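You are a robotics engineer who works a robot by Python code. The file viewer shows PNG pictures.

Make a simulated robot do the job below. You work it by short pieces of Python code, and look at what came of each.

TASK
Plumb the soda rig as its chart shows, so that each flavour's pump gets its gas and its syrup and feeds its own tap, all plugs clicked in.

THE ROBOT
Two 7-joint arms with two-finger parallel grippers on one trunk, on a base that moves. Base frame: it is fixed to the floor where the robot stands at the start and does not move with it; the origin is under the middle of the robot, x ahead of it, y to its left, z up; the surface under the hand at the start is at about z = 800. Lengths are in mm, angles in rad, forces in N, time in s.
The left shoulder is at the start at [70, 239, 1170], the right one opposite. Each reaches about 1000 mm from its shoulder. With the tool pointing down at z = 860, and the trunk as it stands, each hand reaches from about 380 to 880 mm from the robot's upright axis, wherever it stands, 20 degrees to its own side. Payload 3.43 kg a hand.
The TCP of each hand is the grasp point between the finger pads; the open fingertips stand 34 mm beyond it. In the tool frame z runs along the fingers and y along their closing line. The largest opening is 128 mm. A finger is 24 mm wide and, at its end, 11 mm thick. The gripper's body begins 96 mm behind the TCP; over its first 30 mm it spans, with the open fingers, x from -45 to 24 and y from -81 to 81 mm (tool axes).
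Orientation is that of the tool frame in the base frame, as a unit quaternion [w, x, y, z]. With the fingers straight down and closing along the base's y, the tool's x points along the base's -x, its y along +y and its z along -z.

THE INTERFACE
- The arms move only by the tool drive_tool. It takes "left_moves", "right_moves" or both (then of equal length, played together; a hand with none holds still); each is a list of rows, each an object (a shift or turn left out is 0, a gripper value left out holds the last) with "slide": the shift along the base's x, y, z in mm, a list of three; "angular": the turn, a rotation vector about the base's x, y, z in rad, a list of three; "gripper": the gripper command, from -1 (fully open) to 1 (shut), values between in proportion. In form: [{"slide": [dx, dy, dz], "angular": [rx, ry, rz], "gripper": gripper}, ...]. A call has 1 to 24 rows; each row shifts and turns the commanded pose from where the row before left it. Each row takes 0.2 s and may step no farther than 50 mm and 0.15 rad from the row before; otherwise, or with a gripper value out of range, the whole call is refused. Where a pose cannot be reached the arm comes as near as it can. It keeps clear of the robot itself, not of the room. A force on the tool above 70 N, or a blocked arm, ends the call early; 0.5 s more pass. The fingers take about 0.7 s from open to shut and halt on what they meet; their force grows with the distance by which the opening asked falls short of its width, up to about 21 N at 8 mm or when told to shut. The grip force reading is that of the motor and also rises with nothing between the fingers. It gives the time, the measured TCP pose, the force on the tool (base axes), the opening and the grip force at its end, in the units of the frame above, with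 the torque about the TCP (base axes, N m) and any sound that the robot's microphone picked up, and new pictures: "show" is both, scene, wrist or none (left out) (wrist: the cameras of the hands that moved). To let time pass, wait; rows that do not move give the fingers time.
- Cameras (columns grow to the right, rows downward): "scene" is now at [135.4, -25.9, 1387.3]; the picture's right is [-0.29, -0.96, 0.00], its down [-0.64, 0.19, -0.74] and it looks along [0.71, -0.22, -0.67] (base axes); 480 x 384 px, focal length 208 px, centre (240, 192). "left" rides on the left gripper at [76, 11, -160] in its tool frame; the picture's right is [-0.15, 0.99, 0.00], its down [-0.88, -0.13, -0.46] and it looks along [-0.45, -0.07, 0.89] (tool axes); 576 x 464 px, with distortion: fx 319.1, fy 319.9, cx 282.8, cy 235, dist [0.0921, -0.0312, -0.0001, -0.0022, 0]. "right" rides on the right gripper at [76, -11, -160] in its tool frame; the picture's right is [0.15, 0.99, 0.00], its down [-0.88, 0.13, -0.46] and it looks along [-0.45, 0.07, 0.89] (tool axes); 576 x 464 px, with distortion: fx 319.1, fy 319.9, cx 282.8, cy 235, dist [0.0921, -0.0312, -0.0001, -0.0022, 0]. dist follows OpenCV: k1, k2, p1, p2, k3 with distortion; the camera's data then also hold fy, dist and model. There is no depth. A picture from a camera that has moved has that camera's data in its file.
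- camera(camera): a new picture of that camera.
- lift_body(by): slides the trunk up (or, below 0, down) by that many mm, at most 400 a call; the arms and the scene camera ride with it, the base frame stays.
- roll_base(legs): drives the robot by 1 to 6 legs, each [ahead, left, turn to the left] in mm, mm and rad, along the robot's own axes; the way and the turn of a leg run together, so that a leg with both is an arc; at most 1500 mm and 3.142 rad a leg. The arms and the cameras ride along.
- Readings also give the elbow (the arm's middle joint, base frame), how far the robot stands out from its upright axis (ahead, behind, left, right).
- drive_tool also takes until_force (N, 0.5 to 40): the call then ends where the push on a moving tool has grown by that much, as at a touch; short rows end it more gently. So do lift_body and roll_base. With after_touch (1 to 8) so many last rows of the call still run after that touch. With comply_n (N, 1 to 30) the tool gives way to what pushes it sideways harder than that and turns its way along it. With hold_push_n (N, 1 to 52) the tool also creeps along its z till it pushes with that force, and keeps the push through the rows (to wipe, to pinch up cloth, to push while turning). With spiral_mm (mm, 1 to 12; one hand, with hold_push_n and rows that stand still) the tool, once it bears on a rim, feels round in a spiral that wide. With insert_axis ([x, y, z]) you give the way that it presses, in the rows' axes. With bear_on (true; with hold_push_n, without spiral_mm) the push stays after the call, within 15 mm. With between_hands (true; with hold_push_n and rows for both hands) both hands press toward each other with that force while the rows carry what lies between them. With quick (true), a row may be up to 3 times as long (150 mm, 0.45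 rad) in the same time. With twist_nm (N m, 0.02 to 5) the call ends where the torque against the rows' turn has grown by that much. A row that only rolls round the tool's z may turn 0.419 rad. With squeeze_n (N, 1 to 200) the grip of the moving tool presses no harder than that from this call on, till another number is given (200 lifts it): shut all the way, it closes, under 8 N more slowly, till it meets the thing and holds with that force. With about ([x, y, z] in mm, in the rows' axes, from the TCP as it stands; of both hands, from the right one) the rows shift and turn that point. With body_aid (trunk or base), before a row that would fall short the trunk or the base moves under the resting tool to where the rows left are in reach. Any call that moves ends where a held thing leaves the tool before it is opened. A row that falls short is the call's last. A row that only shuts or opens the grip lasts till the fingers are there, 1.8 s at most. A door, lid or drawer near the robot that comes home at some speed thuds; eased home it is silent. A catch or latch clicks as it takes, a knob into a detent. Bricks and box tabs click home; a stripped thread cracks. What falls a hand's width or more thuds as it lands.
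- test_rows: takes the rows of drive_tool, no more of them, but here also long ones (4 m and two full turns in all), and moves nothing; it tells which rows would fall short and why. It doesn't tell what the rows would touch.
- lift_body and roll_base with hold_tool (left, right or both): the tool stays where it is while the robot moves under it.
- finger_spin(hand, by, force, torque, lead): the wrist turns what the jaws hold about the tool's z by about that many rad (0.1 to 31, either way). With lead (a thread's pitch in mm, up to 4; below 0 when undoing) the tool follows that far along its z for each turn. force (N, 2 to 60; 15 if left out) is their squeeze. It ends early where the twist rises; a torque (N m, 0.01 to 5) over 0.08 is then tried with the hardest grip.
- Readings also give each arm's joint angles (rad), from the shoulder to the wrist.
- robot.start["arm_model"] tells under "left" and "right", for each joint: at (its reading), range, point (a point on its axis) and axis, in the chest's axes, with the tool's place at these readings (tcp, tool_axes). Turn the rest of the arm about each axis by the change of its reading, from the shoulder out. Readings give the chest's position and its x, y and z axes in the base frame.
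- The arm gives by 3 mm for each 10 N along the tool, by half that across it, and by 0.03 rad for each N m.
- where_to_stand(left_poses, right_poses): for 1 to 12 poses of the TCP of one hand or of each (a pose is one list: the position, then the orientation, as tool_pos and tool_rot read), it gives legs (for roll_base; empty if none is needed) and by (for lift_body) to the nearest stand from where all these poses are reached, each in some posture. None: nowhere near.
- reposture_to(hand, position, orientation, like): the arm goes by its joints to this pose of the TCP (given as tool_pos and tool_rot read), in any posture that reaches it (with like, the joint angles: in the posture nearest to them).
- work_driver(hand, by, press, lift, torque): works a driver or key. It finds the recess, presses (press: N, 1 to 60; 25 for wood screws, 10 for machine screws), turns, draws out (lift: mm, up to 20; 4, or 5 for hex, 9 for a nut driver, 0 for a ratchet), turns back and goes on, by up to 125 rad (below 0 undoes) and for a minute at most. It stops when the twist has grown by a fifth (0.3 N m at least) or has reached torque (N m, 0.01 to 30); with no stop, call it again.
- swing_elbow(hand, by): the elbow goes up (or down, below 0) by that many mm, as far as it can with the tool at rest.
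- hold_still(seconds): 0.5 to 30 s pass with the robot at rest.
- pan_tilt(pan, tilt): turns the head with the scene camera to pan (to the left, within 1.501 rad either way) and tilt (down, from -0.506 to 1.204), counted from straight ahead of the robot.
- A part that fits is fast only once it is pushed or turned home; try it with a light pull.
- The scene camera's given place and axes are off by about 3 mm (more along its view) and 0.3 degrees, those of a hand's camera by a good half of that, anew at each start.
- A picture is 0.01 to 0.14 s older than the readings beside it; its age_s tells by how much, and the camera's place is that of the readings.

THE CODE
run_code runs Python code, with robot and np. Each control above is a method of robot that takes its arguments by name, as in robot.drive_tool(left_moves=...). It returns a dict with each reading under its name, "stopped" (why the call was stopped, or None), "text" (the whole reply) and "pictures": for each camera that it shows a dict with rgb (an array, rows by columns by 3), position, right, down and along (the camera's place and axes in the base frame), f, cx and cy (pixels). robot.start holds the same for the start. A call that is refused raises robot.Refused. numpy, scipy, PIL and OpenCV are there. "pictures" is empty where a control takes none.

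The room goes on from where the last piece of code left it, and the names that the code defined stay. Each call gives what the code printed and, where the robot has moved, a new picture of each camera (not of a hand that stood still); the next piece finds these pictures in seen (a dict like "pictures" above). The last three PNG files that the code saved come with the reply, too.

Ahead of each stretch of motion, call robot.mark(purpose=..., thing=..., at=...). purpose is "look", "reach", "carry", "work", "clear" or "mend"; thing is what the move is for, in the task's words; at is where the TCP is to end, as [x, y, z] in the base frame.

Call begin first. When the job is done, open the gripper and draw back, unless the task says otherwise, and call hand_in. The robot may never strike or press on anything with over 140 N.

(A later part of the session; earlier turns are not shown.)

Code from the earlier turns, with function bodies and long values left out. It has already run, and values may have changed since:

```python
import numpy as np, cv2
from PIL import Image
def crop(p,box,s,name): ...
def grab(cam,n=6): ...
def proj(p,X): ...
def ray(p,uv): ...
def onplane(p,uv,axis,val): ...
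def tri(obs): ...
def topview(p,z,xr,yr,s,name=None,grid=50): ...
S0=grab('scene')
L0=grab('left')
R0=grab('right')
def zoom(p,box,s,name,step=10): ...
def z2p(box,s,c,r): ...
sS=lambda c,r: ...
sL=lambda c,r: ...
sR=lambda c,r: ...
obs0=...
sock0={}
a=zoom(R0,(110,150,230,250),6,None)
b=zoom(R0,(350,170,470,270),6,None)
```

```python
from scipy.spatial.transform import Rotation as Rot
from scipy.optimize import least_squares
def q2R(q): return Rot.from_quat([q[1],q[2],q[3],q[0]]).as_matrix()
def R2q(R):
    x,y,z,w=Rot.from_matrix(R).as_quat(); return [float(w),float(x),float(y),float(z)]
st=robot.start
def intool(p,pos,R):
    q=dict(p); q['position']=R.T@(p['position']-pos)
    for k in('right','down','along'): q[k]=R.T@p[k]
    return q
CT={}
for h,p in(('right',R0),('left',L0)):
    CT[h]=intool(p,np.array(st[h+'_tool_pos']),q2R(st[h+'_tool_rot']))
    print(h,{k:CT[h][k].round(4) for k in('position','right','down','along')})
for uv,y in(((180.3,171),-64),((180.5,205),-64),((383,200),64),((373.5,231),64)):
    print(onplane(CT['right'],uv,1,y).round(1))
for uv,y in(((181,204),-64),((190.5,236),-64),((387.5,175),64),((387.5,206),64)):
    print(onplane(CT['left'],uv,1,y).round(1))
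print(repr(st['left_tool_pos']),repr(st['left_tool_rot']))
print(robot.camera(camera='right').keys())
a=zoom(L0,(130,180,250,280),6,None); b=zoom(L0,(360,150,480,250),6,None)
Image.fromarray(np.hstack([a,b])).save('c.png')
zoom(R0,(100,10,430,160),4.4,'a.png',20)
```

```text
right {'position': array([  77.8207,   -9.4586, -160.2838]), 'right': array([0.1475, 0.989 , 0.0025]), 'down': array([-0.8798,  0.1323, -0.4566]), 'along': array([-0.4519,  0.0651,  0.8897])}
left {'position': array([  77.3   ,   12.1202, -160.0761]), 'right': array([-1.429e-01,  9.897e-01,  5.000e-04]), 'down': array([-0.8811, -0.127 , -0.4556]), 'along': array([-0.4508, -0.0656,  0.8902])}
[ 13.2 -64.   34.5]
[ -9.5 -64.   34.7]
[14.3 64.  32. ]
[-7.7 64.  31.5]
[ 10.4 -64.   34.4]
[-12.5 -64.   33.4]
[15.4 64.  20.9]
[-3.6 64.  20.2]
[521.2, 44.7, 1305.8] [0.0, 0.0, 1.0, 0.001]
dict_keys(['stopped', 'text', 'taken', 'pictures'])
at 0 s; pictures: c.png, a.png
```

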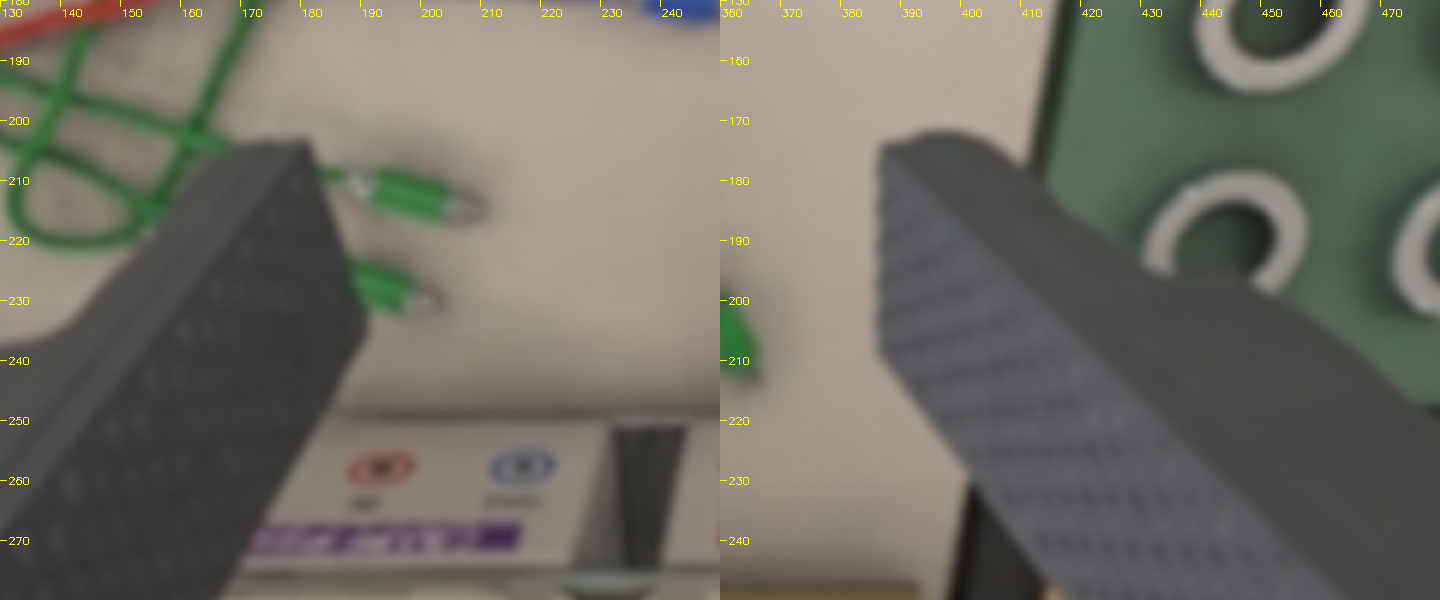

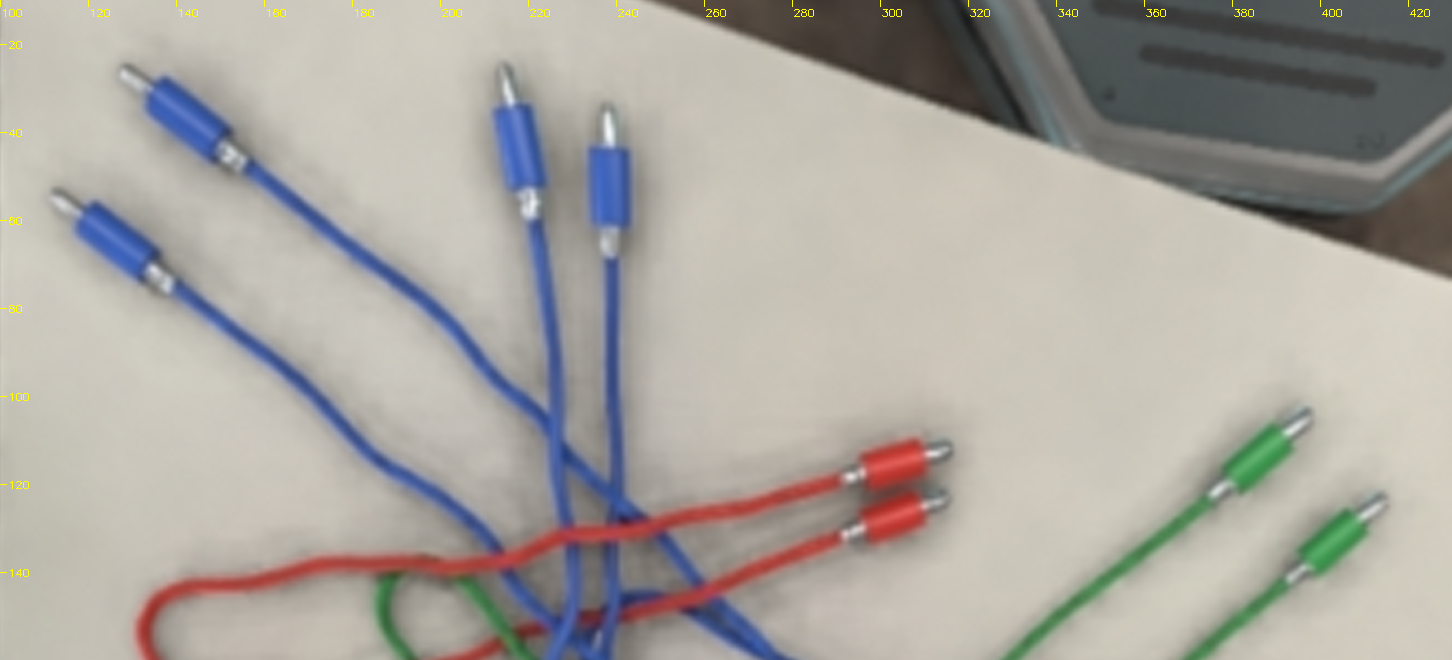

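```python
AM=robot.start['arm_model']
def fk(h,q,chest=np.array([3.7,-0.1,1168.3])):
    m=AM[h]; R=np.eye(3); t=np.zeros(3); pts=[]
    for i in range(7):
        a=np.array(m['axis'][i]);a/=np.linalg.norm(a);p=np.array(m['point'][i])
        pts.append(R@p+t+chest)
        Ri=Rot.from_rotvec(a*(q[i]-m['at'][i])).as_matrix()
        t=R@(p-Ri@p)+t; R=R@Ri
    return R@np.array(m['tcp'])+t+chest, R@np.array(m['tool_axes']).T, pts
def toolR(head,tilt):
    # plug points along heading; fingers lean by tilt toward the plug's nose
    return Rot.from_euler('z',head).as_matrix()@Rot.from_euler('y',-tilt).as_matrix()@np.diag([-1.,1,-1])
def ik(h,pos,R,chest=np.array([3.7,-0.1,1168.3]),q0=None,n=8,w=0.0):
    lo,hi=np.array(AM[h]['range']).T; best=[]
    rng=np.random.default_rng(0)
    for k in range(n):
        q=np.clip(np.array(q0 if q0 is not None else AM[h]['at']),lo+.02,hi-.02) if k==0 else rng.uniform(lo,hi)
        def f(q):
            p,Rr,_=fk(h,q,chest)
            return np.r_[(p-pos)/100,Rot.from_matrix(Rr@R.T).as_rotvec(),0.01*((q-(lo+hi)/2)/((hi-lo)/2))**3]
        s=least_squares(f,q,bounds=(lo,hi),max_nfev=60)
        best.append((np.linalg.norm(s.fun[:6]),min((s.x-lo).min(),(hi-s.x).min()),s.x))
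    ok=[b for b in best if b[0]<0.01]
    return max(ok,key=lambda b:b[1]) if ok else min(best,key=lambda b:b[0])
D=np.radians
plugs={'G1a':(735,192,20),'G1b':(750,153,20),'R1a':(762,70,-28),'G2a':(730,-190,65),'G3a':(435,-53,143),'R2a':(572,-42,98),'B1a':(635,-53,75),'B2a':(352,-540,-120),'B2b':(398,-570,-120),'B3a':(345,-380,185),'R3a':(450,-250,113)}
socks={'gas_grape':(834,226,855),'gas_lemon':(822,125,855),'cherry_out':(800,-58,855),'grape_out':(775,-245,855),'tap_grape':(725,-617,855),'tank_grape':(806,-6,970),'tank_lemon':(783,-194,970)}
import time;t0=time.time()
for tilt in(25,):
  for n,v in list(plugs.items())+list(socks.items()):
    if n in plugs: R=toolR(D(v[2]),D(tilt));pos=np.array([v[0],v[1],808])-28*R[:,2]
    else: R=toolR(D(-7.3),D(tilt));pos=np.array(v)-28*R[:,2]-[13,0,0]
    out=[]
    for h in('left','right'):
        e,m,q=ik(h,pos,R,n=3); out.append(f"{h} e={e:.3f} m={m:.2f} {q.round(1) if e<0.01 else ''}")
    print(n,out)
print(time.time()-t0)
```

```text
G1a ['left e=0.000 m=0.72 [ 1.5  0.5 -1.8  1.6 -2.1  1.3 -1.6]', 'right e=0.000 m=0.26 [ 1.3 -0.1 -1.5  1.1  1.  -1.2  0.9]']
G1b ['left e=0.000 m=0.73 [ 1.5  0.4 -1.8  1.5 -2.1  1.3 -1.6]', 'right e=0.000 m=0.34 [ 1.5 -0.1 -1.7  1.1  1.2 -1.1  1. ]']
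R1a ['left e=0.000 m=0.53 [ 1.5  0.4 -1.8  1.5 -1.9  1.  -2.5]', 'right e=0.000 m=0.28 [ 1.5 -0.1 -1.8  1.  -2.   1.4 -1.4]']
G2a ['left e=0.295 m=0.00 ', 'right e=0.000 m=0.39 [ 1.7  0.6 -2.2  1.4 -1.1  0.7  2.5]']
G3a ['left e=0.000 m=0.38 [ 1.6 -0.  -1.9  1.6 -1.2  1.5  0.9]', 'right e=0.000 m=0.41 [ 1.7  0.5 -2.2  2.  -1.1  0.9  1.8]']
R2a ['left e=0.000 m=0.26 [ 1.6 -0.1 -2.   1.2 -1.5  1.6 -0.1]', 'right e=0.001 m=0.39 [ 1.7  0.5 -2.2  1.8 -1.2  0.7  2.4]']
B1a ['left e=0.000 m=0.23 [ 1.5 -0.2 -1.9  1.1 -1.7  1.6 -0.5]', 'right e=0.000 m=0.17 [ 1.9  0.4 -2.4  1.7 -1.1  0.4  2.8]']
B2a ['left e=0.715 m=0.00 ', 'right e=0.000 m=0.27 [ 1.3  1.4 -1.6  2.2 -1.9  1.7 -0.2]']
B2b ['left e=0.912 m=0.00 ', 'right e=0.000 m=0.30 [ 1.4  1.4 -1.7  2.  -1.9  1.7 -0.4]']
B3a ['left e=0.300 m=0.00 ', 'right e=0.000 m=0.35 [ 1.4  1.2 -1.8  2.2 -1.5  1.6  0.9]']
R3a ['left e=0.250 m=0.00 ', 'right e=0.001 m=0.45 [ 1.7  1.1 -2.1  2.1 -1.3  1.   2. ]']
gas_grape ['left e=0.000 m=0.59 [ 1.5  0.6 -1.7  1.3 -1.9  1.1 -2.4]', 'right e=0.199 m=0.00 ']
gas_lemon ['left e=0.000 m=0.77 [ 1.5  0.4 -1.7  1.3 -1.9  1.1 -2.2]', 'right e=0.000 m=0.19 [ 1.5 -0.2 -1.6  0.7  1.1 -1.3  1.2]']
cherry_out ['left e=0.000 m=0.48 [ 1.4  0.1 -1.6  1.2  1.1 -1.3  1. ]', 'right e=0.000 m=0.66 [ 1.6  0.3 -1.8  1.3 -2.   1.2 -1.8]']
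grape_out ['left e=0.017 m=0.00 ', 'right e=0.000 m=0.81 [ 1.5  0.7 -1.7  1.6 -2.   1.2 -2. ]']
tap_grape ['left e=1.886 m=0.00 ', 'right e=0.000 m=0.39 [ 1.8  0.1  2.2  1.3 -1.5 -0.9 -1.4]']
tank_grape ['left e=0.000 m=0.58 [ 1.7  0.2 -1.7  1.3 -1.8  1.2 -2.1]', 'right e=0.000 m=0.56 [ 1.7  0.2 -1.7  1.2  1.3 -1.4  1.3]']
tank_lemon ['left e=0.000 m=0.15 [ 1.6 -0.2 -1.6  0.8  1.3 -1.4  1. ]', 'right e=0.000 m=0.70 [ 1.7  0.6 -1.8  1.6 -1.8  1.3 -2. ]']
19.594812631607056
at 0 s; pictures: none, as the robot has not moved
```

```python
def rodr(a,t):
    K=np.array([[0,-a[2],a[1]],[a[2],0,-a[0]],[-a[1],a[0],0]]); return np.eye(3)+np.sin(t)*K+(1-np.cos(t))*K@K
_M={h:dict(a=[np.array(a)/np.linalg.norm(a) for a in AM[h]['axis']],p=[np.array(p) for p in AM[h]['point']],at=np.array(AM[h]['at']),tcp=np.array(AM[h]['tcp']),T=np.array(AM[h]['tool_axes']).T,lo=np.array(AM[h]['range'])[:,0],hi=np.array(AM[h]['range'])[:,1]) for h in AM}
CH=np.array([3.7,-0.1,1168.3])
def fkj(h,q,chest=None):
    chest=CH if chest is None else chest
    m=_M[h];R=np.eye(3);t=np.zeros(3);P=[];A=[]
    for i in range(7):
        P.append(R@m['p'][i]+t+chest);A.append(R@m['a'][i])
        Ri=rodr(m['a'][i],q[i]-m['at'][i]);t=R@(m['p'][i]-Ri@m['p'][i])+t;R=R@Ri
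    p=R@m['tcp']+t+chest;P=np.array(P);A=np.array(A)
    return p,R@m['T'],P,np.vstack([np.cross(A,p-P).T/200,A.T])
def ik2(h,pos,R,q0,chest=None,it=60,ns=0.15):
    m=_M[h];q=np.array(q0,float);mid=(m['lo']+m['hi'])/2;hw=(m['hi']-m['lo'])/2
    for k in range(it):
        p,Rr,P,J=fkj(h,q,chest);e=np.r_[(pos-p)/200,cv2.Rodrigues(R@Rr.T)[0].ravel()]
        Jp=J.T@np.linalg.inv(J@J.T+1e-3*np.eye(6));dq=Jp@e
        if k<it-8: dq+=(np.eye(7)-Jp@J)@(-ns*((q-mid)/hw)**5/hw*2)
        dq*=min(1,0.3/(np.abs(dq).max()+1e-9));q=np.clip(q+dq,m['lo'],m['hi'])
    return np.linalg.norm(e),min((q-m['lo']).min(),(m['hi']-q).min()),q,P
def gpose(c,head,tilt):
    R=toolR(head,tilt);return np.asarray(c,float)-28*R[:,2],R
qn=np.array([1.5,0.7,-1.7,1.6,-2.0,1.2,-2.0]);qf=np.array([1.5,0.7,-1.7,1.6,1.14,-1.2,1.14])
for nm,q0 in(('normal',qn),('flip',qf)):
  print(nm)
  for n,v in {'G2b':(696,-168,65),'R3':(428,-252,113),'G3':(405,-95,143),'B3':(338,-415,185),'B3-':(338,-415,-175),'B2':(352,-540,-120),'G1a':(735,192,20),'R1a':(762,70,-28),'tapG':(710,-615,-7),'gasC':(813,178,-7)}.items():
    q=q0.copy();worst=9;we=0
    for s in np.linspace(0,1,12):
        c=(1-s)*np.array([740,-330,855])+s*np.array([v[0],v[1],808 if v[2]!=-7 else 855]);p,R=gpose(c,D(-7+s*(v[2]+7)),D(30))
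        e,m,q,P=ik2('right',p,R,q,it=25);worst=min(worst,m);we=max(we,e)
    print(' ',n,f'e={e:.3f} m={m:.2f} path e={we:.3f} m={worst:.2f}',q.round(2),'elbow',P[3].round())
```

```text
normal
  G2b e=0.518 m=0.00 path e=0.518 m=0.00 [ 1.32  0.76 -1.55  1.58 -1.56  0.93 -3.  ] elbow [ 392. -511. 1091.]
  R3 e=1.265 m=0.00 path e=1.265 m=0.00 [ 0.61  1.03 -0.71  2.08 -1.49  1.54 -3.  ] elbow [ 228. -594.  988.]
  G3 e=1.334 m=0.00 path e=1.334 m=0.00 [ 0.86  0.61 -1.    2.03 -1.54  1.73 -3.  ] elbow [ 359. -462.  944.]
  B3 e=3.379 m=0.00 path e=3.379 m=0.00 [ 0.95  0.52 -1.    0.59 -1.36  2.01 -3.  ] elbow [ 393. -427.  959.]
  B3- e=0.000 m=0.38 path e=0.000 m=0.33 [ 1.5   1.22 -1.88  2.07 -1.41  1.63  0.75] elbow [ 244. -630. 1148.]
  B2 e=0.000 m=0.23 path e=0.000 m=0.23 [ 1.45  1.35 -1.86  2.19 -1.92  1.78 -0.17] elbow [ 190. -650. 1147.]
  G1a e=0.000 m=0.29 path e=0.000 m=0.29 [ 1.45 -0.11 -1.78  1.16 -2.08  1.07 -2.03] elbow [ 488. -159. 1112.]
  R1a e=0.000 m=0.28 path e=0.000 m=0.28 [ 1.48 -0.12 -1.84  1.04 -2.04  1.38 -1.36] elbow [ 488. -154. 1125.]
  tapG e=0.000 m=0.25 path e=0.000 m=0.25 [ 1.39  1.21 -1.56  1.4  -1.8   0.92 -2.75] elbow [ 247. -628. 1139.]
  gasC e=0.000 m=0.03 path e=0.000 m=0.03 [ 1.47 -0.37 -1.73  0.55 -1.99  1.19 -1.97] elbow [ 454.  -52. 1128.]
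flip
  G2b e=0.000 m=0.93 path e=0.000 m=0.76 [ 1.17  0.75 -1.3   1.58  1.47 -1.08 -0.39] elbow [ 382. -506. 1047.]
  R3 e=0.000 m=0.44 path e=0.000 m=0.44 [ 1.04  1.15 -1.3   2.08  1.77 -1.25 -1.17] elbow [ 248. -617. 1076.]
  G3 e=0.000 m=0.48 path e=0.000 m=0.48 [ 1.23  0.71 -1.5   2.03  1.76 -1.35 -1.24] elbow [ 397. -492. 1055.]
  B3 e=0.000 m=0.30 path e=0.000 m=0.30 [ 1.32  1.23 -1.67  2.07  1.7  -1.71 -2.38] elbow [ 236. -632. 1125.]
  B3- e=0.932 m=0.00 path e=0.932 m=0.00 [ 2.09  0.97 -2.57  2.1   1.88 -1.23  3.  ] elbow [ 304. -584. 1271.]
  B2 e=0.000 m=0.04 path e=0.000 m=0.04 [ 1.31  1.36 -1.7   2.19  1.21 -1.81  2.96] elbow [ 185. -651. 1135.]
  G1a e=0.000 m=0.30 path e=0.000 m=0.30 [ 1.31 -0.1  -1.54  1.16  0.88 -1.21  1.  ] elbow [ 479. -163. 1063.]
  R1a e=0.000 m=0.30 path e=0.000 m=0.30 [ 1.38 -0.11 -1.65  1.04  0.92 -1.49  1.71] elbow [ 484. -161. 1090.]
  tapG e=0.000 m=0.99 path e=0.000 m=0.79 [ 1.16  1.2  -1.22  1.4   1.26 -1.02  0.35] elbow [ 243. -627. 1107.]
  gasC e=0.000 m=0.03 path e=0.000 m=0.03 [ 1.41 -0.37 -1.52  0.55  0.93 -1.26  1.13] elbow [ 453.  -53. 1112.]
at 0 s; pictures: none, as the robot has not moved
```

```python
def colorness(rgb,col):
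    f=rgb.astype(np.float32);r,g,b=f[...,0],f[...,1],f[...,2];s=r+g+b+30
    return {'r':(r-(g+b)/2)/s,'g':(g-(r+b)/2)/s,'b':(b-(r+g)/2)/s}[col]
def blob(p,X,col,rad_mm=17):
    uv=proj(p,X);d=np.dot(np.asarray(X)-p['position'],p['along']);r=rad_mm*p['f']/d
    C=colorness(p['rgb'],col);yy,xx=np.mgrid[:C.shape[0],:C.shape[1]]
    for i in range(5):
        m=((xx-uv[0])**2+(yy-uv[1])**2<r*r);lo=np.percentile(C[m],15);hi=np.percentile(C[m],97)
        w=np.clip((C-lo)/(hi-lo)-0.4,0,0.4)*m;uv=np.array([(w*xx).sum(),(w*yy).sum()])/w.sum()
    return uv
pl={'G1a':(735,192,'g','SL'),'G1b':(750,153,'g','SL'),'R1a':(762,70,'r','SL'),'R1b':(738,27,'r','SL'),'G2a':(730,-190,'g','SR'),'G2b':(696,-168,'g','SLR'),'G3a':(435,-53,'g','SLR'),'G3b':(405,-95,'g','SLR'),'R2b':(531,-38,'r','SLR'),'R2a':(572,-42,'r','SL'),'B2a':(352,-540,'b','SR'),'B2b':(398,-570,'b','SR'),'B3a':(345,-380,'b','SLR'),'B3b':(338,-415,'b','SR')}
cams0={'S':S0,'L':L0,'R':R0}
S0['name']='scene';L0['name']='left';R0['name']='right'
pobs={k:[(cams0[c],blob(cams0[c],[v[0],v[1],806],v[2])) for c in v[3]] for k,v in pl.items()}
def corr(p,e):
    # e: 3 shift (mm) and 3 turn (rad) in the camera's own axes
    B=np.stack([p['right'],p['down'],p['along']],1);U,_,Vt=np.linalg.svd(B);B=U@Vt
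    q=dict(p);q['position']=p['position']+B@e[:3];B=B@cv2.Rodrigues(np.array(e[3:6],float))[0]
    q['right'],q['down'],q['along']=B.T;return q
def rigsock(r):
    x,y,yaw,z1,z2,s,pp,g0,gs=r
    V=np.array([-np.sin(yaw),np.cos(yaw),0]);o=np.array([x,y,0]);S={}
    for i,f in enumerate(('cherry','grape','lemon')):
        for j,t in enumerate(('gas','in','out')): S[f+'_'+t]=o+V*((1-i)*pp+(1-j)*s)+[0,0,z1]
    for i,f in enumerate(('grape','lemon','cherry')): S['tank_'+f]=o+V*(1-i)*pp+[0,0,z2]
    for i,f in enumerate(('grape','cherry','lemon')): S['gas_'+f]=o+V*(g0+(1-i)*gs)+[0,0,z1]
    for i,f in enumerate(('cherry','lemon','grape')): S['tap_'+f]=o+V*(-g0+(1-i)*gs)+[0,0,z1]
    return S
for h in CT: CT[h]['name']=h
nomC={'left':np.array([76,11,-160.]),'right':np.array([76,-11,-160.])}
fobs=[('right',(180.3,171),(12,-64,34)),('right',(180.5,205),(-12,-64,34)),('right',(383,200),(12,64,34)),('right',(373.5,231),(-12,64,34)),
('left',(181.3,203.3),(12,-64,34)),('left',(191.3,236),(-12,-64,34)),('left',(386.7,174.3),(12,64,34)),('left',(386,208.5),(-12,64,34))]
names=list(pl)
def res(x):
    E={'scene':x[0:6],'left':x[6:12],'right':x[12:18]};S=rigsock(x[18:27]);zt=x[27];r=[]
    C={id(p):corr(p,E[p['name']]) for p in(S0,L0,R0)}
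    for k,o in obs0.items():
        for p,uv in o: r+=list((proj(C[id(p)],S[k])-uv)/0.3)
    for i,k in enumerate(names):
        for p,uv in pobs[k]: r+=list((proj(C[id(p)],[x[28+2*i],x[29+2*i],zt])-uv)/0.4)
    for n,(a,b) in{'scene':(2.5,.004),'left':(1.5,.0025),'right':(1.5,.0025)}.items(): r+=list(E[n][:3]/a)+list(E[n][3:]/b)
    return np.array(r)
x0=np.r_[np.zeros(18),782,-194,D(-7.3),855,970,51,189,374,51,808,np.array([pl[k][:2] for k in names]).ravel()]
s=least_squares(res,x0,x_scale='jac');x=s.x
print(np.sqrt(np.mean(s.fun**2)));print(x[:18].reshape(3,6).round(4));print(x[18:28].round(2),np.degrees(x[20]))
cov=np.linalg.inv(s.jac.T@s.jac);print(np.sqrt(np.diag(cov))[18:28].round(2))
for i,k in enumerate(names): print(k,x[28+2*i:30+2*i].round(1))
E={'scene':x[0:6],'left':x[6:12],'right':x[12:18]};RIG=x[18:27].copy();SK=rigsock(RIG)
for h,uv,X in fobs:
    c=dict(CT[h]);print(h,(proj(corr(c,E[h]),X)-uv).round(1),end=' ');c['position']=nomC[h];print((proj(corr(c,E[h]),X)-uv).round(1),(proj(c,X)-uv).round(1))
```

```text
0.45965402176592
[[-8.7600e-02  1.5965e+00  1.8288e+00 -6.1000e-03 -1.7000e-03 -5.6000e-03]
 [-4.1800e-02 -6.5940e-01  3.8570e-01 -4.0000e-04  7.0000e-04  1.0000e-04]
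 [-5.9100e-02  9.5140e-01 -1.2107e+00 -9.0000e-04 -2.3000e-03  1.7000e-03]]
[ 7.8792e+02 -1.9484e+02 -1.4000e-01  8.4223e+02  9.5883e+02  5.2570e+01
  1.9201e+02  3.8003e+02  5.2710e+01  8.0158e+02] -7.761311741671756
[3.07 1.5  0.   4.16 3.41 0.39 1.2  2.43 0.48 4.15]
G1a [734.3 193.1]
G1b [751.3 154.7]
R1a [763.1  71.5]
R1b [736.4  28.4]
G2a [ 731.8 -191.5]
G2b [ 697.  -168.9]
G3a [435.  -54.1]
G3b [406.2 -97.2]
R2b [531.5 -37.1]
R2a [572.4 -42.5]
B2a [ 350.6 -542.9]
B2b [ 396.6 -573.3]
B3a [ 346.3 -381.2]
B3b [ 339.4 -416.7]
right [1.2 0.8] [ 3.6 -1.5] [ 2.2 -0.3]
right [1.1 2.6] [3.4 0.5] [2.  1.9]
right [-1.6  0.5] [ 1.7 -1.7] [1.4 0.1]
right [-2.3  2.2] [0.7 0.3] [0.4 2.2]
left [-1.6 -0.6] [-0.5 -2.6] [-0.2 -3.5]
left [-1.1 -0.2] [-0.1 -2.1] [ 0.3 -3. ]
left [-5.4  0.6] [-3.5 -1.7] [-3.6 -2.5]
left [-4.8  2.3] [-3.   0.2] [-3.  -0.6]
at 0 s; pictures: none, as the robot has not moved
```

```python
from scipy.interpolate import CubicSpline, PchipInterpolator
KC=np.array([12,0,34.])   # lowest corner of the leaning fingers, tool frame
cur={k:v for k,v in robot.start.items() if k!='pictures'}
LOG=[]
def upd(r):
    for k,v in r.items():
        if k not in('pictures',): cur[k]=v
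    return r
def pose(h): return np.array(cur[h+'_tool_pos'],float),q2R(cur[h+'_tool_rot'])
def kpose(k,head,tilt):
    R=toolR(head,tilt);return np.asarray(k,float)-R@KC,R
def headtilt(R):
    y=R[:,1];head=np.arctan2(-y[0],y[1]);f=np.array([np.cos(head),np.sin(head),0])
    return head,np.arctan2(R[:,2]@f,-R[2,2]),np.arcsin(y[2])
def gcmd(w): return float(np.clip(1-w/64,-1,1))
def mkrows(h,wps,vmax=42,wmax=0.135,grip=None,ease=True,start=None,gspan=(0,0.7)):
    """wps: list of (pos,R); the turn between neighbours must be under pi"""
    p0,R0_=start if start is not None else pose(h)
    P=[p0]+[np.asarray(w[0],float) for w in wps];Rs=[R0_]+[w[1] for w in wps]
    rv=[cv2.Rodrigues(Rs[i+1]@Rs[i].T)[0].ravel() for i in range(len(wps))]
    c=np.r_[0,np.cumsum([max(np.linalg.norm(P[i+1]-P[i])/vmax,np.linalg.norm(rv[i])/wmax,0.05) for i in range(len(wps))])]
    sp=PchipInterpolator(c,np.array(P)) if len(P)>2 else (lambda t:P[0]+(P[1]-P[0])*t/c[-1])
    def at(t):
        i=min(np.searchsorted(c,t,side='right')-1,len(wps)-1);u=(t-c[i])/(c[i+1]-c[i])
        return np.asarray(sp(t)),cv2.Rodrigues(rv[i]*u)[0]@Rs[i]
    # resample evenly by cost
    ts=np.linspace(0,c[-1],400);ps=[at(t) for t in ts]
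    cc=np.r_[0,np.cumsum([max(np.linalg.norm(ps[i+1][0]-ps[i][0])/vmax,np.linalg.norm(cv2.Rodrigues(ps[i+1][1]@ps[i][1].T)[0])/wmax,1e-9) for i in range(399)])]
    T=cc[-1]
    if ease and T>2.2: w=np.r_[0.45,np.ones(int(np.ceil(T-1.5))),0.72,0.33]
    else: w=np.ones(max(1,int(np.ceil(T))))
    tt=np.interp(np.cumsum(w)/w.sum()*T,cc,ts);rows=[];pp,Rp=p0,R0_
    for i,t in enumerate(tt):
        p,R=at(t);rows.append({'slide':[float(v) for v in(p-pp)],'angular':[float(v) for v in cv2.Rodrigues(R@Rp.T)[0].ravel()]});pp,Rp=p,R
    if grip is not None:
        g0=gcmd(cur[h+'_opening']);g1=gcmd(grip);n=len(rows)
        for i,r in enumerate(rows):
            u=np.clip(((i+1)/n-gspan[0])/(gspan[1]-gspan[0]),0,1)
            if u>0: r['gripper']=float(g0+(g1-g0)*u)
    return rows
def brief(h,r=None):
    p,R=pose(h);hd,tl,ro=headtilt(R)
    print(f"{h} t={cur['time_s']} tcp={p} corner={(p+R@KC).round(1)} head={np.degrees(hd):.1f} tilt={np.degrees(tl):.1f} roll={np.degrees(ro):.1f} F={cur[h+'_ft_force']} open={cur[h+'_opening']} gf={cur[h+'_gripper_force']} q={np.round(cur[h+'_joint angles'],2)} stopped={cur['stopped']}")
    if r is not None:
        ex={k:v for k,v in r.items() if k not in robot.start and k!='pictures'}
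        if ex: print('   extra',ex)
def drive(h,rows,**kw):
    for i in range(0,len(rows),24):
        r=upd(robot.drive_tool(**{h+'_moves':rows[i:i+24]},**kw));LOG.append(r['text'])
        if r['stopped']: break
    brief(h,r);return r
def test(h,rows):
    if len(rows)>24:
        k=int(np.ceil(len(rows)/24));rr=[]
        for i in range(0,len(rows),k):
            R=np.eye(3)
            for q in rows[i:i+k]: R=cv2.Rodrigues(np.array(q['angular']))[0]@R
            rr.append({'slide':[float(v) for v in np.sum([q['slide'] for q in rows[i:i+k]],0)],'angular':[float(v) for v in cv2.Rodrigues(R)[0].ravel()]})
        rows=rr
    r=robot.test_rows(**{h+'_moves':rows});print('test:',r['text']);return r
def shot(h,n=4):
    p=grab(h,n);p['name']=h
    if h!='scene': p['tool']=pose(h);p['open']=cur[h+'_opening']
    return p
def hv(a): return np.array([np.cos(a),np.sin(a),0])
hd=D(-28);k=np.array([736.4,28.4,800+45])-10*hv(hd)
tp=kpose(k,hd,D(30))
rows=mkrows('left',[(np.array([640,55,1020.]),toolR(D(-20),D(24))),tp],grip=40)
print(len(rows));r=test('left',rows)
```

```text
13
test: every row is in reach
at 0 s; pictures: scene
```

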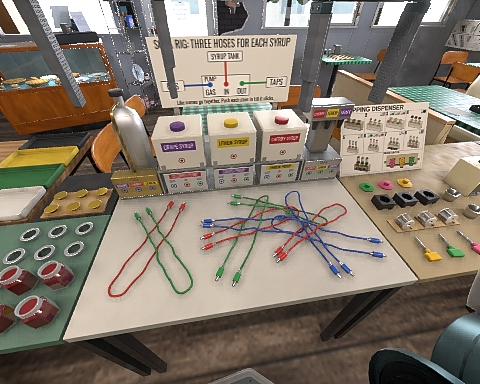

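```python
robot.mark(purpose='reach',thing='red hose plug',at=[float(v) for v in tp[0]])
r=drive('left',rows)
print(r['text'])
L1=shot('left');S1=shot('scene')
c=intool(L1,*pose('left'));print({k:c[k].round(4) for k in('position','right','down','along')})
zoom(L1,(180,100,420,330),5,'a.png',20)
zoom(S1,(60,60,260,240),5,'b.png',20)
```

```text
left t=3.9 tcp=[721.5  37.3 879. ] corner=[727.4  34.2 843.6] head=-28.0 tilt=30.1 roll=-0.0 F=[0.6, 1.2, 0.7] open=40.9 gf=0.1 q=[ 1.55  0.44 -1.76  1.66 -2.02  1.   -2.24] stopped=None
   extra {"left joints allow a turn about the tool's z of": [0.873, -6.109]}
time_s: 3.9
left_tool_pos: [721.5, 37.3, 879.0]
left_tool_rot: [0.252, 0.234, 0.937, -0.063]
left_ft_force: [0.6, 1.2, 0.7]
left_torque: [-0.01, 0.0, 0.01]
left_opening: 40.9
left_gripper_force: 0.1
left_joint angles: [1.552, 0.44, -1.765, 1.663, -2.023, 1.004, -2.243]
left_elbow: [471.6, 391.0, 1153.2]
right_tool_pos: [434.2, -292.0, 1293.0]
right_tool_rot: [-0.001, 0.0, 1.0, 0.002]
right_ft_force: [0.7, 0.4, -0.2]
right_torque: [-0.03, -0.05, -0.02]
right_opening: 127.9
right_gripper_force: 0.0
right_joint angles: [2.309, 0.888, -1.492, 1.868, -0.883, 2.012, -1.983]
right_elbow: [287.7, -552.1, 1370.1]
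left joints allow a turn about the tool's z of: [0.873, -6.109]
trunk travel left (down, up): [-650.0, 290.0]
robot x, y, heading: [0.8, 1.2, 0.0]
stands out: [760.0, 299.0, 466.0, 627.0]
chest position: [4.2, -1.8, 1166.9]
chest axes: [[1.0, 0.0, -0.004], [0.0, 1.0, 0.0008], [0.004, -0.0008, 1.0]]
head pan, tilt: [-0.295, 0.726]
{'position': array([  76.68  ,   11.056 , -159.5997]), 'right': array([-1.453e-01,  9.894e-01,  8.000e-04]), 'down': array([-0.8807, -0.1289, -0.4558]), 'along': array([-0.4509, -0.067 ,  0.8901])}
at 4 s; pictures: scene, left, a.png, b.png
```

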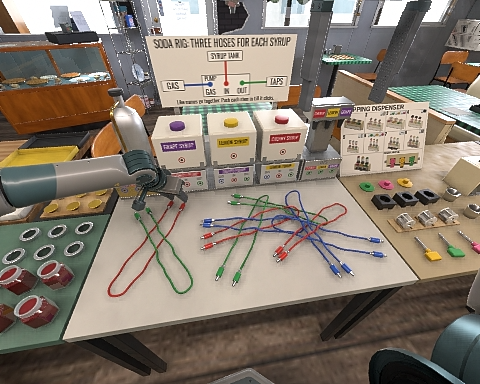

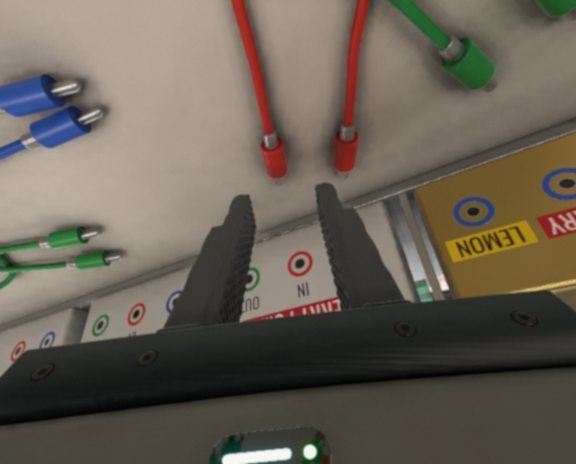

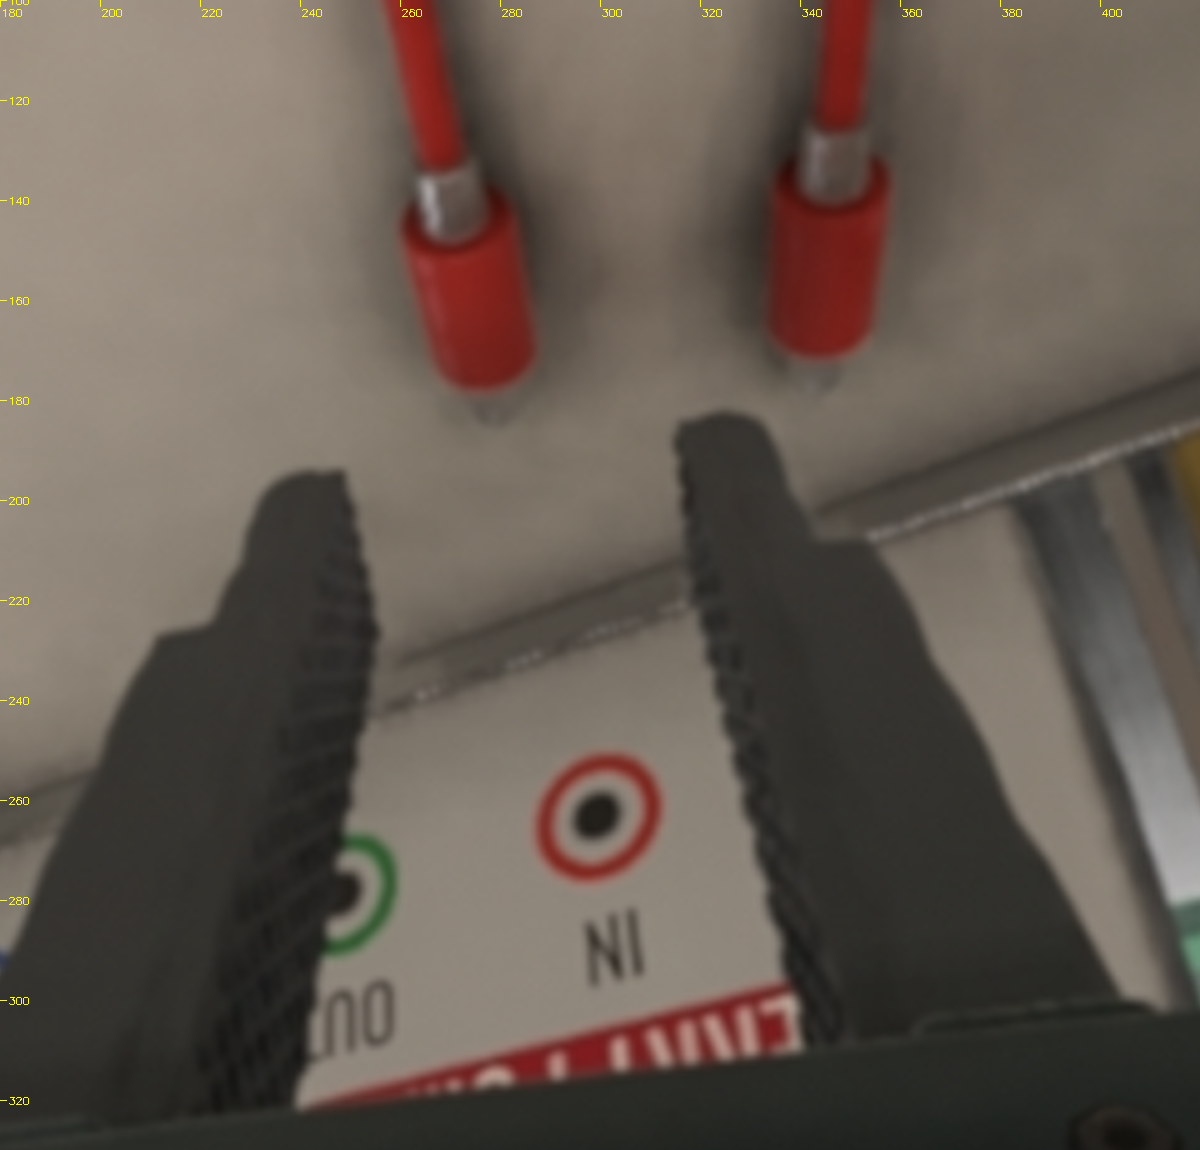

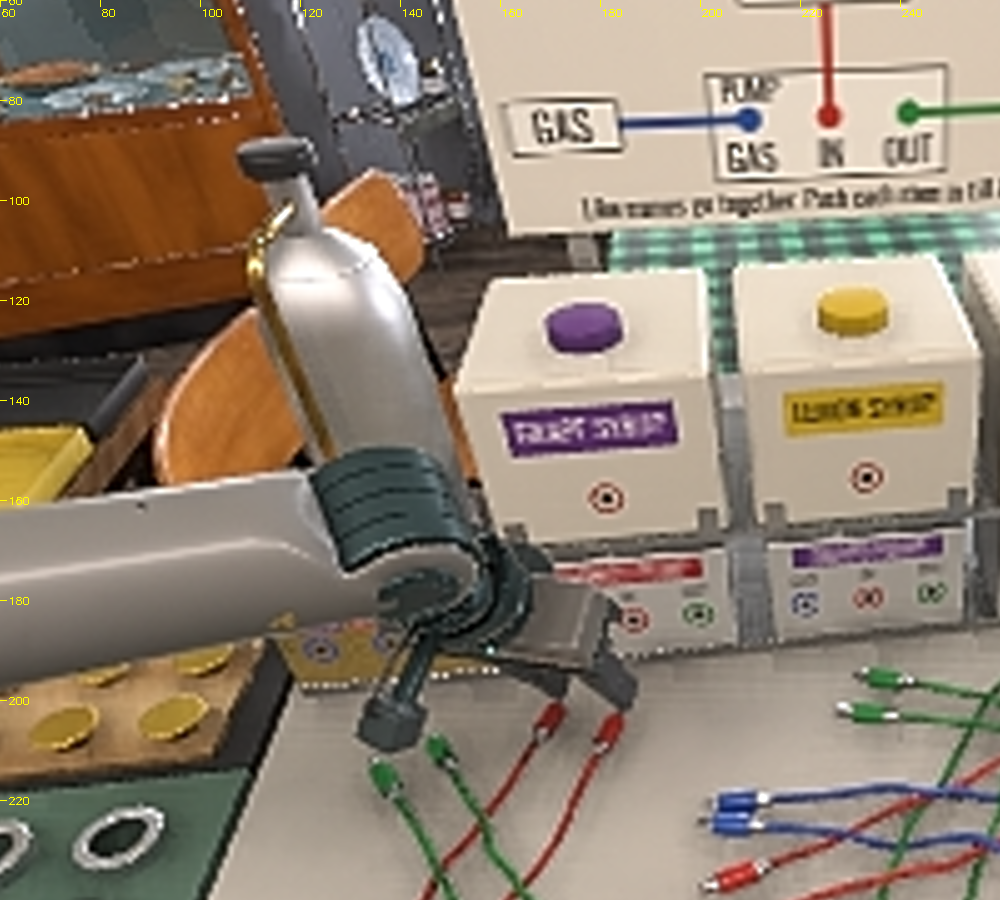

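```python
from scipy.spatial import ConvexHull
PL=dict(L=28.,R=8.,Lf=11.,Rf=4.6,Ls=16.,Rs=3.6)
def axisv(yaw,pit): return np.array([np.cos(yaw)*np.cos(pit),np.sin(yaw)*np.cos(pit),np.sin(pit)])
_th=np.linspace(0,2*np.pi,28,endpoint=False)
def cylhull(p,c,a,s0,s1,r):
    u=np.cross(a,[0.13,0.21,1]);u/=np.linalg.norm(u);v=np.cross(a,u)
    ring=r*(np.outer(np.cos(_th),u)+np.outer(np.sin(_th),v))
    uv=proj(p,np.vstack([c+a*s0+ring,c+a*s1+ring]));H=ConvexHull(uv);return uv[H.vertices],H.equations
def sdist(eq,pts): return (pts@eq[:,:2].T+eq[:,2]).max(1)
def plugparts(p,c,a,d=None):
    d=d or PL;h=d['L']/2
    return cylhull(p,c,a,-h,h,d['R']),cylhull(p,c,a,-h-d['Lf'],-h,d['Rf']),cylhull(p,c,a,h,h+d['Ls'],d['Rs'])
sig=lambda x:1/(1+np.exp(np.clip(x/0.55,-30,30)))
def plugmask(p,c,a,pts,d=None):
    d=d or PL;B,F,S=plugparts(p,c,a,d);m=sig(sdist(B[1],pts));t=(p['position']-c)@a
    if t<-d['L']/2: m=m*(1-sig(sdist(F[1],pts)))
    elif t>d['L']/2: m=m*(1-sig(sdist(S[1],pts)))
    return m
def plugroi(p,c,a,col,band=4,excl=None):
    B,F,S=plugparts(p,c,a);Hs=cylhull(p,c,a,-PL['L']/2-PL['Lf']+1,-PL['L']/2-PL['Lf']-25,5.5)
    lo=np.maximum(B[0].min(0)-band-1,0).astype(int);hi=np.minimum(B[0].max(0)+band+2,p['rgb'].shape[1::-1]).astype(int)
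    yy,xx=np.mgrid[lo[1]:hi[1],lo[0]:hi[0]];pts=np.stack([xx.ravel(),yy.ravel()],1).astype(float)
    sd=sdist(B[1],pts);k=(sd<band)&(sdist(Hs[1],pts)>1)
    if excl is not None: k&=~excl(pts)
    C=colorness(p['rgb'],col)[yy,xx].ravel();pts=pts[k];C=C[k]
    l=np.percentile(C,12);h=np.percentile(C,68)
    return pts,np.clip((C-l)/(h-l),0,1)
def drawplug(p,items,name,s=7,pad=35):
    uv=np.mean([proj(p,c) for c,a in items],0);box=(int(uv[0])-pad,int(uv[1])-pad,int(uv[0])+pad,int(uv[1])+pad)
    im=zoom(p,box,s,None,20)
    for c,a in items:
        for P_,_ in plugparts(p,c,a): cv2.polylines(im,[((P_-box[:2])*s).round().astype(np.int32)],True,(255,255,0),1)
    if name: Image.fromarray(im).save(name)
    return im
def fitplug(p,c0,yaw0,col,free='xyh',pit0=0.,excl=None,band=4):
    v=np.r_[c0,yaw0,pit0].astype(float);idx=['xyzhp'.index(ch) for ch in free];sc=np.array([1,1,1,.03,.03])[idx]
    for it in range(3):
        pts,C=plugroi(p,v[:3],axisv(v[3],v[4]),col,band=band+(4 if it==0 else 0),excl=excl)
        def f(x):
            w=v.copy();w[idx]+=x*sc;return plugmask(p,w[:3],axisv(w[3],w[4]),pts)-C
        s=least_squares(f,np.zeros(len(idx)),diff_step=None,loss='soft_l1',f_scale=0.3,max_nfev=30,jac=lambda x:np.stack([(f(x+0.05*e)-f(x-0.05*e))/0.1 for e in np.eye(len(idx))],1));v[idx]+=s.x*sc
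    return v,float(np.sqrt(np.mean(s.fun**2)))
def frontview(p,S,half=16,s=6):
    yaw=RIG[2];V=np.array([-np.sin(yaw),np.cos(yaw),0]);g=np.arange(-half*s,half*s+1)/s
    A,B=np.meshgrid(g,g);X=S-A[...,None]*V-B[...,None]*np.array([0,0,1.])
    uv=proj(p,X).astype(np.float32);return cv2.remap(p['rgb'],uv[...,0],uv[...,1],cv2.INTER_CUBIC),X,A,B
def findsock(p,S,search=9):
    """pixel of the dark hole nearest to the expected place"""
    S=np.array(S,float)
    im,X,A,B=frontview(p,S,16,4);g=im.astype(np.float32).max(2)
    sc=cv2.GaussianBlur(g,(0,0),8)-cv2.GaussianBlur(g,(0,0),20);sc[A**2+B**2>search**2]=1e9;S=X[np.unravel_index(sc.argmin(),sc.shape)]
    for i in range(4):
        im,X,A,B=frontview(p,S,7,6);g=im.astype(float).mean(2);r=np.hypot(A,B);m=r<5.8
        lo=np.percentile(g[r<2],30);hi=np.median(g[(r>5.3)&(r<6.5)]);w=np.clip((hi-g)/(hi-lo+1e-6)-0.3,0,0.4)*m
        S=(X*w[...,None]).sum((0,1))/w.sum()
    return proj(p,S)
Lc=corr(L1,E['left']);ims=[]
for k in('cherry_in','gas_lemon','gas_cherry','grape_in','grape_out','lemon_gas','lemon_in'):
    uv=findsock(Lc,SK[k]);print(k,uv.round(2),(proj(Lc,SK[k])-uv).round(1));obs0[k].append((L1,tuple(uv)))
    d=ray(Lc,uv);n=hv(RIG[2]);X=Lc['position']+d*((SK[k]-Lc['position'])@n)/(d@n);ims.append(frontview(Lc,X)[0])
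Image.fromarray(np.hstack(ims)).save('a.png')
fits={};ims=[]
for k,c,hd,col in(('R1b',(736.4,28.4),-28,'r'),('R1a',(763,71.5),-28,'r'),('G1b',(751,154.7),20,'g'),('G2b',(697,-169),65,'g'),('G2a',(732,-191.5),65,'g')):
    v,e=fitplug(Lc,[*c,803],D(hd),col);fits[k]=v;print(k,v[:3].round(1),np.degrees(v[3]).round(1),e);ims.append(drawplug(Lc,[(v[:3],axisv(v[3],0))],None,s=4,pad=40))
Image.fromarray(np.hstack(ims)).save('b.png')
```

```text
cherry_in [299.3 263.1] [ 2.4 -6.3]
gas_lemon [472.79 211.12] [ 0.9 -7.3]
code12:56: RuntimeWarning: invalid value encountered in divide
  S=(X*w[...,None]).sum((0,1))/w.sum()
gas_cherry [nan nan] [nan nan]
grape_in [135.8  313.64] [ 3.6 -5.7]
grape_out [ 99.77 324.88] [ 3.9 -5.5]
lemon_gas [ 46.38 341.56] [ 4.3 -5.3]
lemon_in [ 17.37 350.54] [ 4.4 -5.1]
R1b [736.6  25.5 803. ] -26.8 0.13122630281024825
R1a [764.1  69.2 803. ] -29.0 0.12066294573411339
G1b [752.  151.6 803. ] 20.4 0.19384562331650018
G2b [ 698.5 -178.2  803. ] 68.2 0.12292727564146448
G2a [ 733.3 -201.7  803. ] 64.6 0.11779317348461467
at 4 s; pictures: a.png, b.png
```

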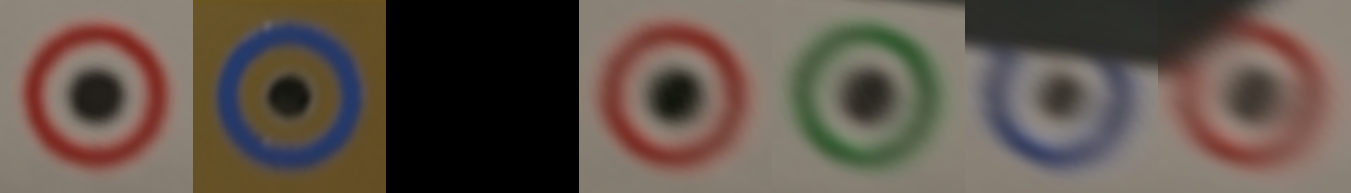

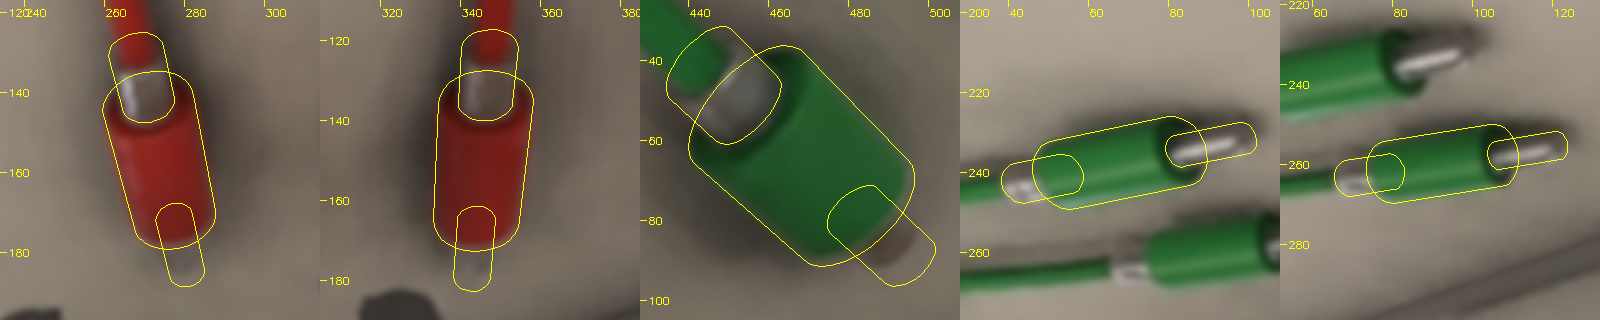

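```python
obs0['gas_cherry']=obs0['gas_cherry'][:2]
SOBS=[(k,p,np.array(uv)) for k,o in obs0.items() for p,uv in o]
for k,v in fits.items(): pobs[k].append((L1,proj(Lc,v[:3])))
fobs+=[('left',(249,194.3),(12,-20.45,34)),('left',(255.5,226.5),(-12,-20.45,34)),('left',(315,184.8),(12,20.45,34))]
CT['left']['position']=nomC['left'];CT['right']['position']=nomC['right']
CT['left']['right'],CT['left']['down'],CT['left']['along']=c_=[intool(L1,*L1['tool'])[k] for k in('right','down','along')]
for k,a in zip(('right','down','along'),c_): CT['right'][k]=a*np.array([1,-1,1])*(-1 if k=='right' else 1)
def BA(verbose=True,zprior=None):
    global E,RIG,SK,ZP,PXY,PE
    pics=[];
    for _,p,_ in SOBS:
        if not any(p is q for q in pics): pics.append(p)
    npc=len(pics);ix={id(p):i for i,p in enumerate(pics)};o=28+2*len(names)
    def res(x):
        E={'scene':x[0:6],'left':x[6:12],'right':x[12:18]};S=rigsock(x[18:27]);zt=x[27];r=[]
        pe=x[o:].reshape(npc,6);C=[corr(p,E[p['name']]+pe[i]) for i,p in enumerate(pics)]
        for k,p,uv in SOBS: r+=list((proj(C[ix[id(p)]],S[k])-uv)/0.35)
        for i,k in enumerate(names):
            for p,uv in pobs[k]: r+=list((proj(C[ix[id(p)]],[x[28+2*i],x[29+2*i],zt])-uv)/0.5)
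        for n,(a,b) in{'scene':(2.5,.004),'left':(1.5,.0025),'right':(1.5,.0025)}.items(): r+=list(E[n][:3]/a)+list(E[n][3:]/b)
        r+=list((pe[:,:3]/0.5).ravel())+list((pe[:,3:]/0.001).ravel())
        cc={h:corr(CT[h],E[h]) for h in CT}
        for h,uv,X in fobs: r+=list((proj(cc[h],X)-uv)/1.5)
        if zprior: r.append((zt-zprior[0])/zprior[1])
        return np.array(r)
    x0=np.r_[E['scene'],E['left'],E['right'],RIG,805,np.array([pl[k][:2] for k in names]).ravel(),np.zeros(6*npc)]
    s=least_squares(res,x0,x_scale='jac');x=s.x
    E={'scene':x[0:6],'left':x[6:12],'right':x[12:18]};RIG=x[18:27].copy();SK=rigsock(RIG);ZP=x[27];PXY={k:x[28+2*i:30+2*i] for i,k in enumerate(names)};PE=x[o:].reshape(npc,6)
    if verbose:
        np.set_printoptions(suppress=True,linewidth=160)
        print('rms',np.sqrt(np.mean(s.fun**2)));print(x[:18].reshape(3,6).round(4));print(x[18:28].round(2),np.degrees(x[20]))
        print(np.sqrt(np.diag(np.linalg.inv(s.jac.T@s.jac)))[18:28].round(2));print(PE.round(4))
BA()
for h,uv,X in fobs: print(h,X,(proj(corr(CT[h],E[h]),X)-uv).round(1))
print({k:v.round(1) for k,v in PXY.items()})
Lc=corr(L1,E['left'])
for k in('R1b','R1a'):
    v,e=fitplug(Lc,[*PXY[k],ZP],fits[k][3],'r');fits[k]=v;print(k,v[:3].round(1),np.degrees(v[3]).round(1),e)
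# plug size
data=[]
for k,col in(('R1b','r'),('R1a','r'),('G1b','g'),('G2b','g'),('G2a','g')):
    v,e=fitplug(Lc,[*PXY[k],ZP],fits[k][3],col);fits[k]=v
for L in(25,26,27,28):
  out=[]
  for R in(7,7.5,8):
    PL['L']=L;PL['R']=R
    out.append(np.mean([fitplug(Lc,fits[k][:3],fits[k][3],col)[1] for k,col in(('R1b','r'),('R1a','r'),('G2b','g'),('G2a','g'))]).round(3))
  print(L,out)
```

```text
rms 0.466411813527894
[[-0.006   1.0776  3.2229 -0.0043 -0.0012 -0.0049]
 [-0.5297 -1.906   1.15   -0.0008 -0.0008  0.0006]
 [ 0.625   0.6254 -0.3807 -0.0011 -0.001   0.0019]]
[ 783.64 -194.36   -0.14  848.04  963.17   52.02  190.15  376.13   52.27  806.97] -7.815437315712611
[0.84 0.73 0.   0.93 0.95 0.21 0.32 0.64 0.34 1.02]
[[-0.0002  0.0431  0.1289 -0.0003 -0.0001 -0.0003]
 [-0.2812  0.0573  0.0315 -0.0004 -0.0003  0.0001]
 [ 0.1491 -0.1836 -0.1555  0.0002  0.0001 -0.    ]
 [ 0.0466  0.0967 -0.1512 -0.0002 -0.0002  0.0003]]
right (12, -64, 34) [ 0.7 -0.8]
right (-12, -64, 34) [0.7 1.4]
right (12, 64, 34) [-0.3 -1.4]
right (-12, 64, 34) [-1.1  0.7]
left (12, -64, 34) [ 0.8 -0.8]
left (-12, -64, 34) [ 1.4 -0.2]
left (12, 64, 34) [-1.4 -0.4]
left (-12, 64, 34) [-0.9  1.5]
left (12, -20.45, 34) [ 0.6 -0.9]
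left (-12, -20.45, 34) [1.1 0.8]
left (12, 20.45, 34) [-1.  -0.5]
{'G1a': array([731.2, 189.8]), 'G1b': array([746.9, 150.3]), 'R1a': array([758.6,  70.3]), 'R1b': array([732. ,  27.8]), 'G2a': array([ 728.2, -191.7]), 'G2b': array([ 694.4, -168.9]), 'G3a': array([434.5, -54.7]), 'G3b': array([405.9, -97.3]), 'R2b': array([530.1, -37.9]), 'R2a': array([570.6, -43.3]), 'B2a': array([ 350.7, -539. ]), 'B2b': array([ 396.3, -569.1]), 'B3a': array([ 346.4, -378.8]), 'B3b': array([ 339.6, -414. ])}
R1b [732.   27.7 807. ] -26.8 0.16570452313604364
R1a [758.7  70.  807. ] -29.0 0.16463080742987343
25 [np.float64(0.102), np.float64(0.082), np.float64(0.115)]
26 [np.float64(0.096), np.float64(0.085), np.float64(0.124)]
27 [np.float64(0.103), np.float64(0.1), np.float64(0.139)]
28 [np.float64(0.119), np.float64(0.12), np.float64(0.157)]
at 4 s; pictures: none, as the robot has not moved
```

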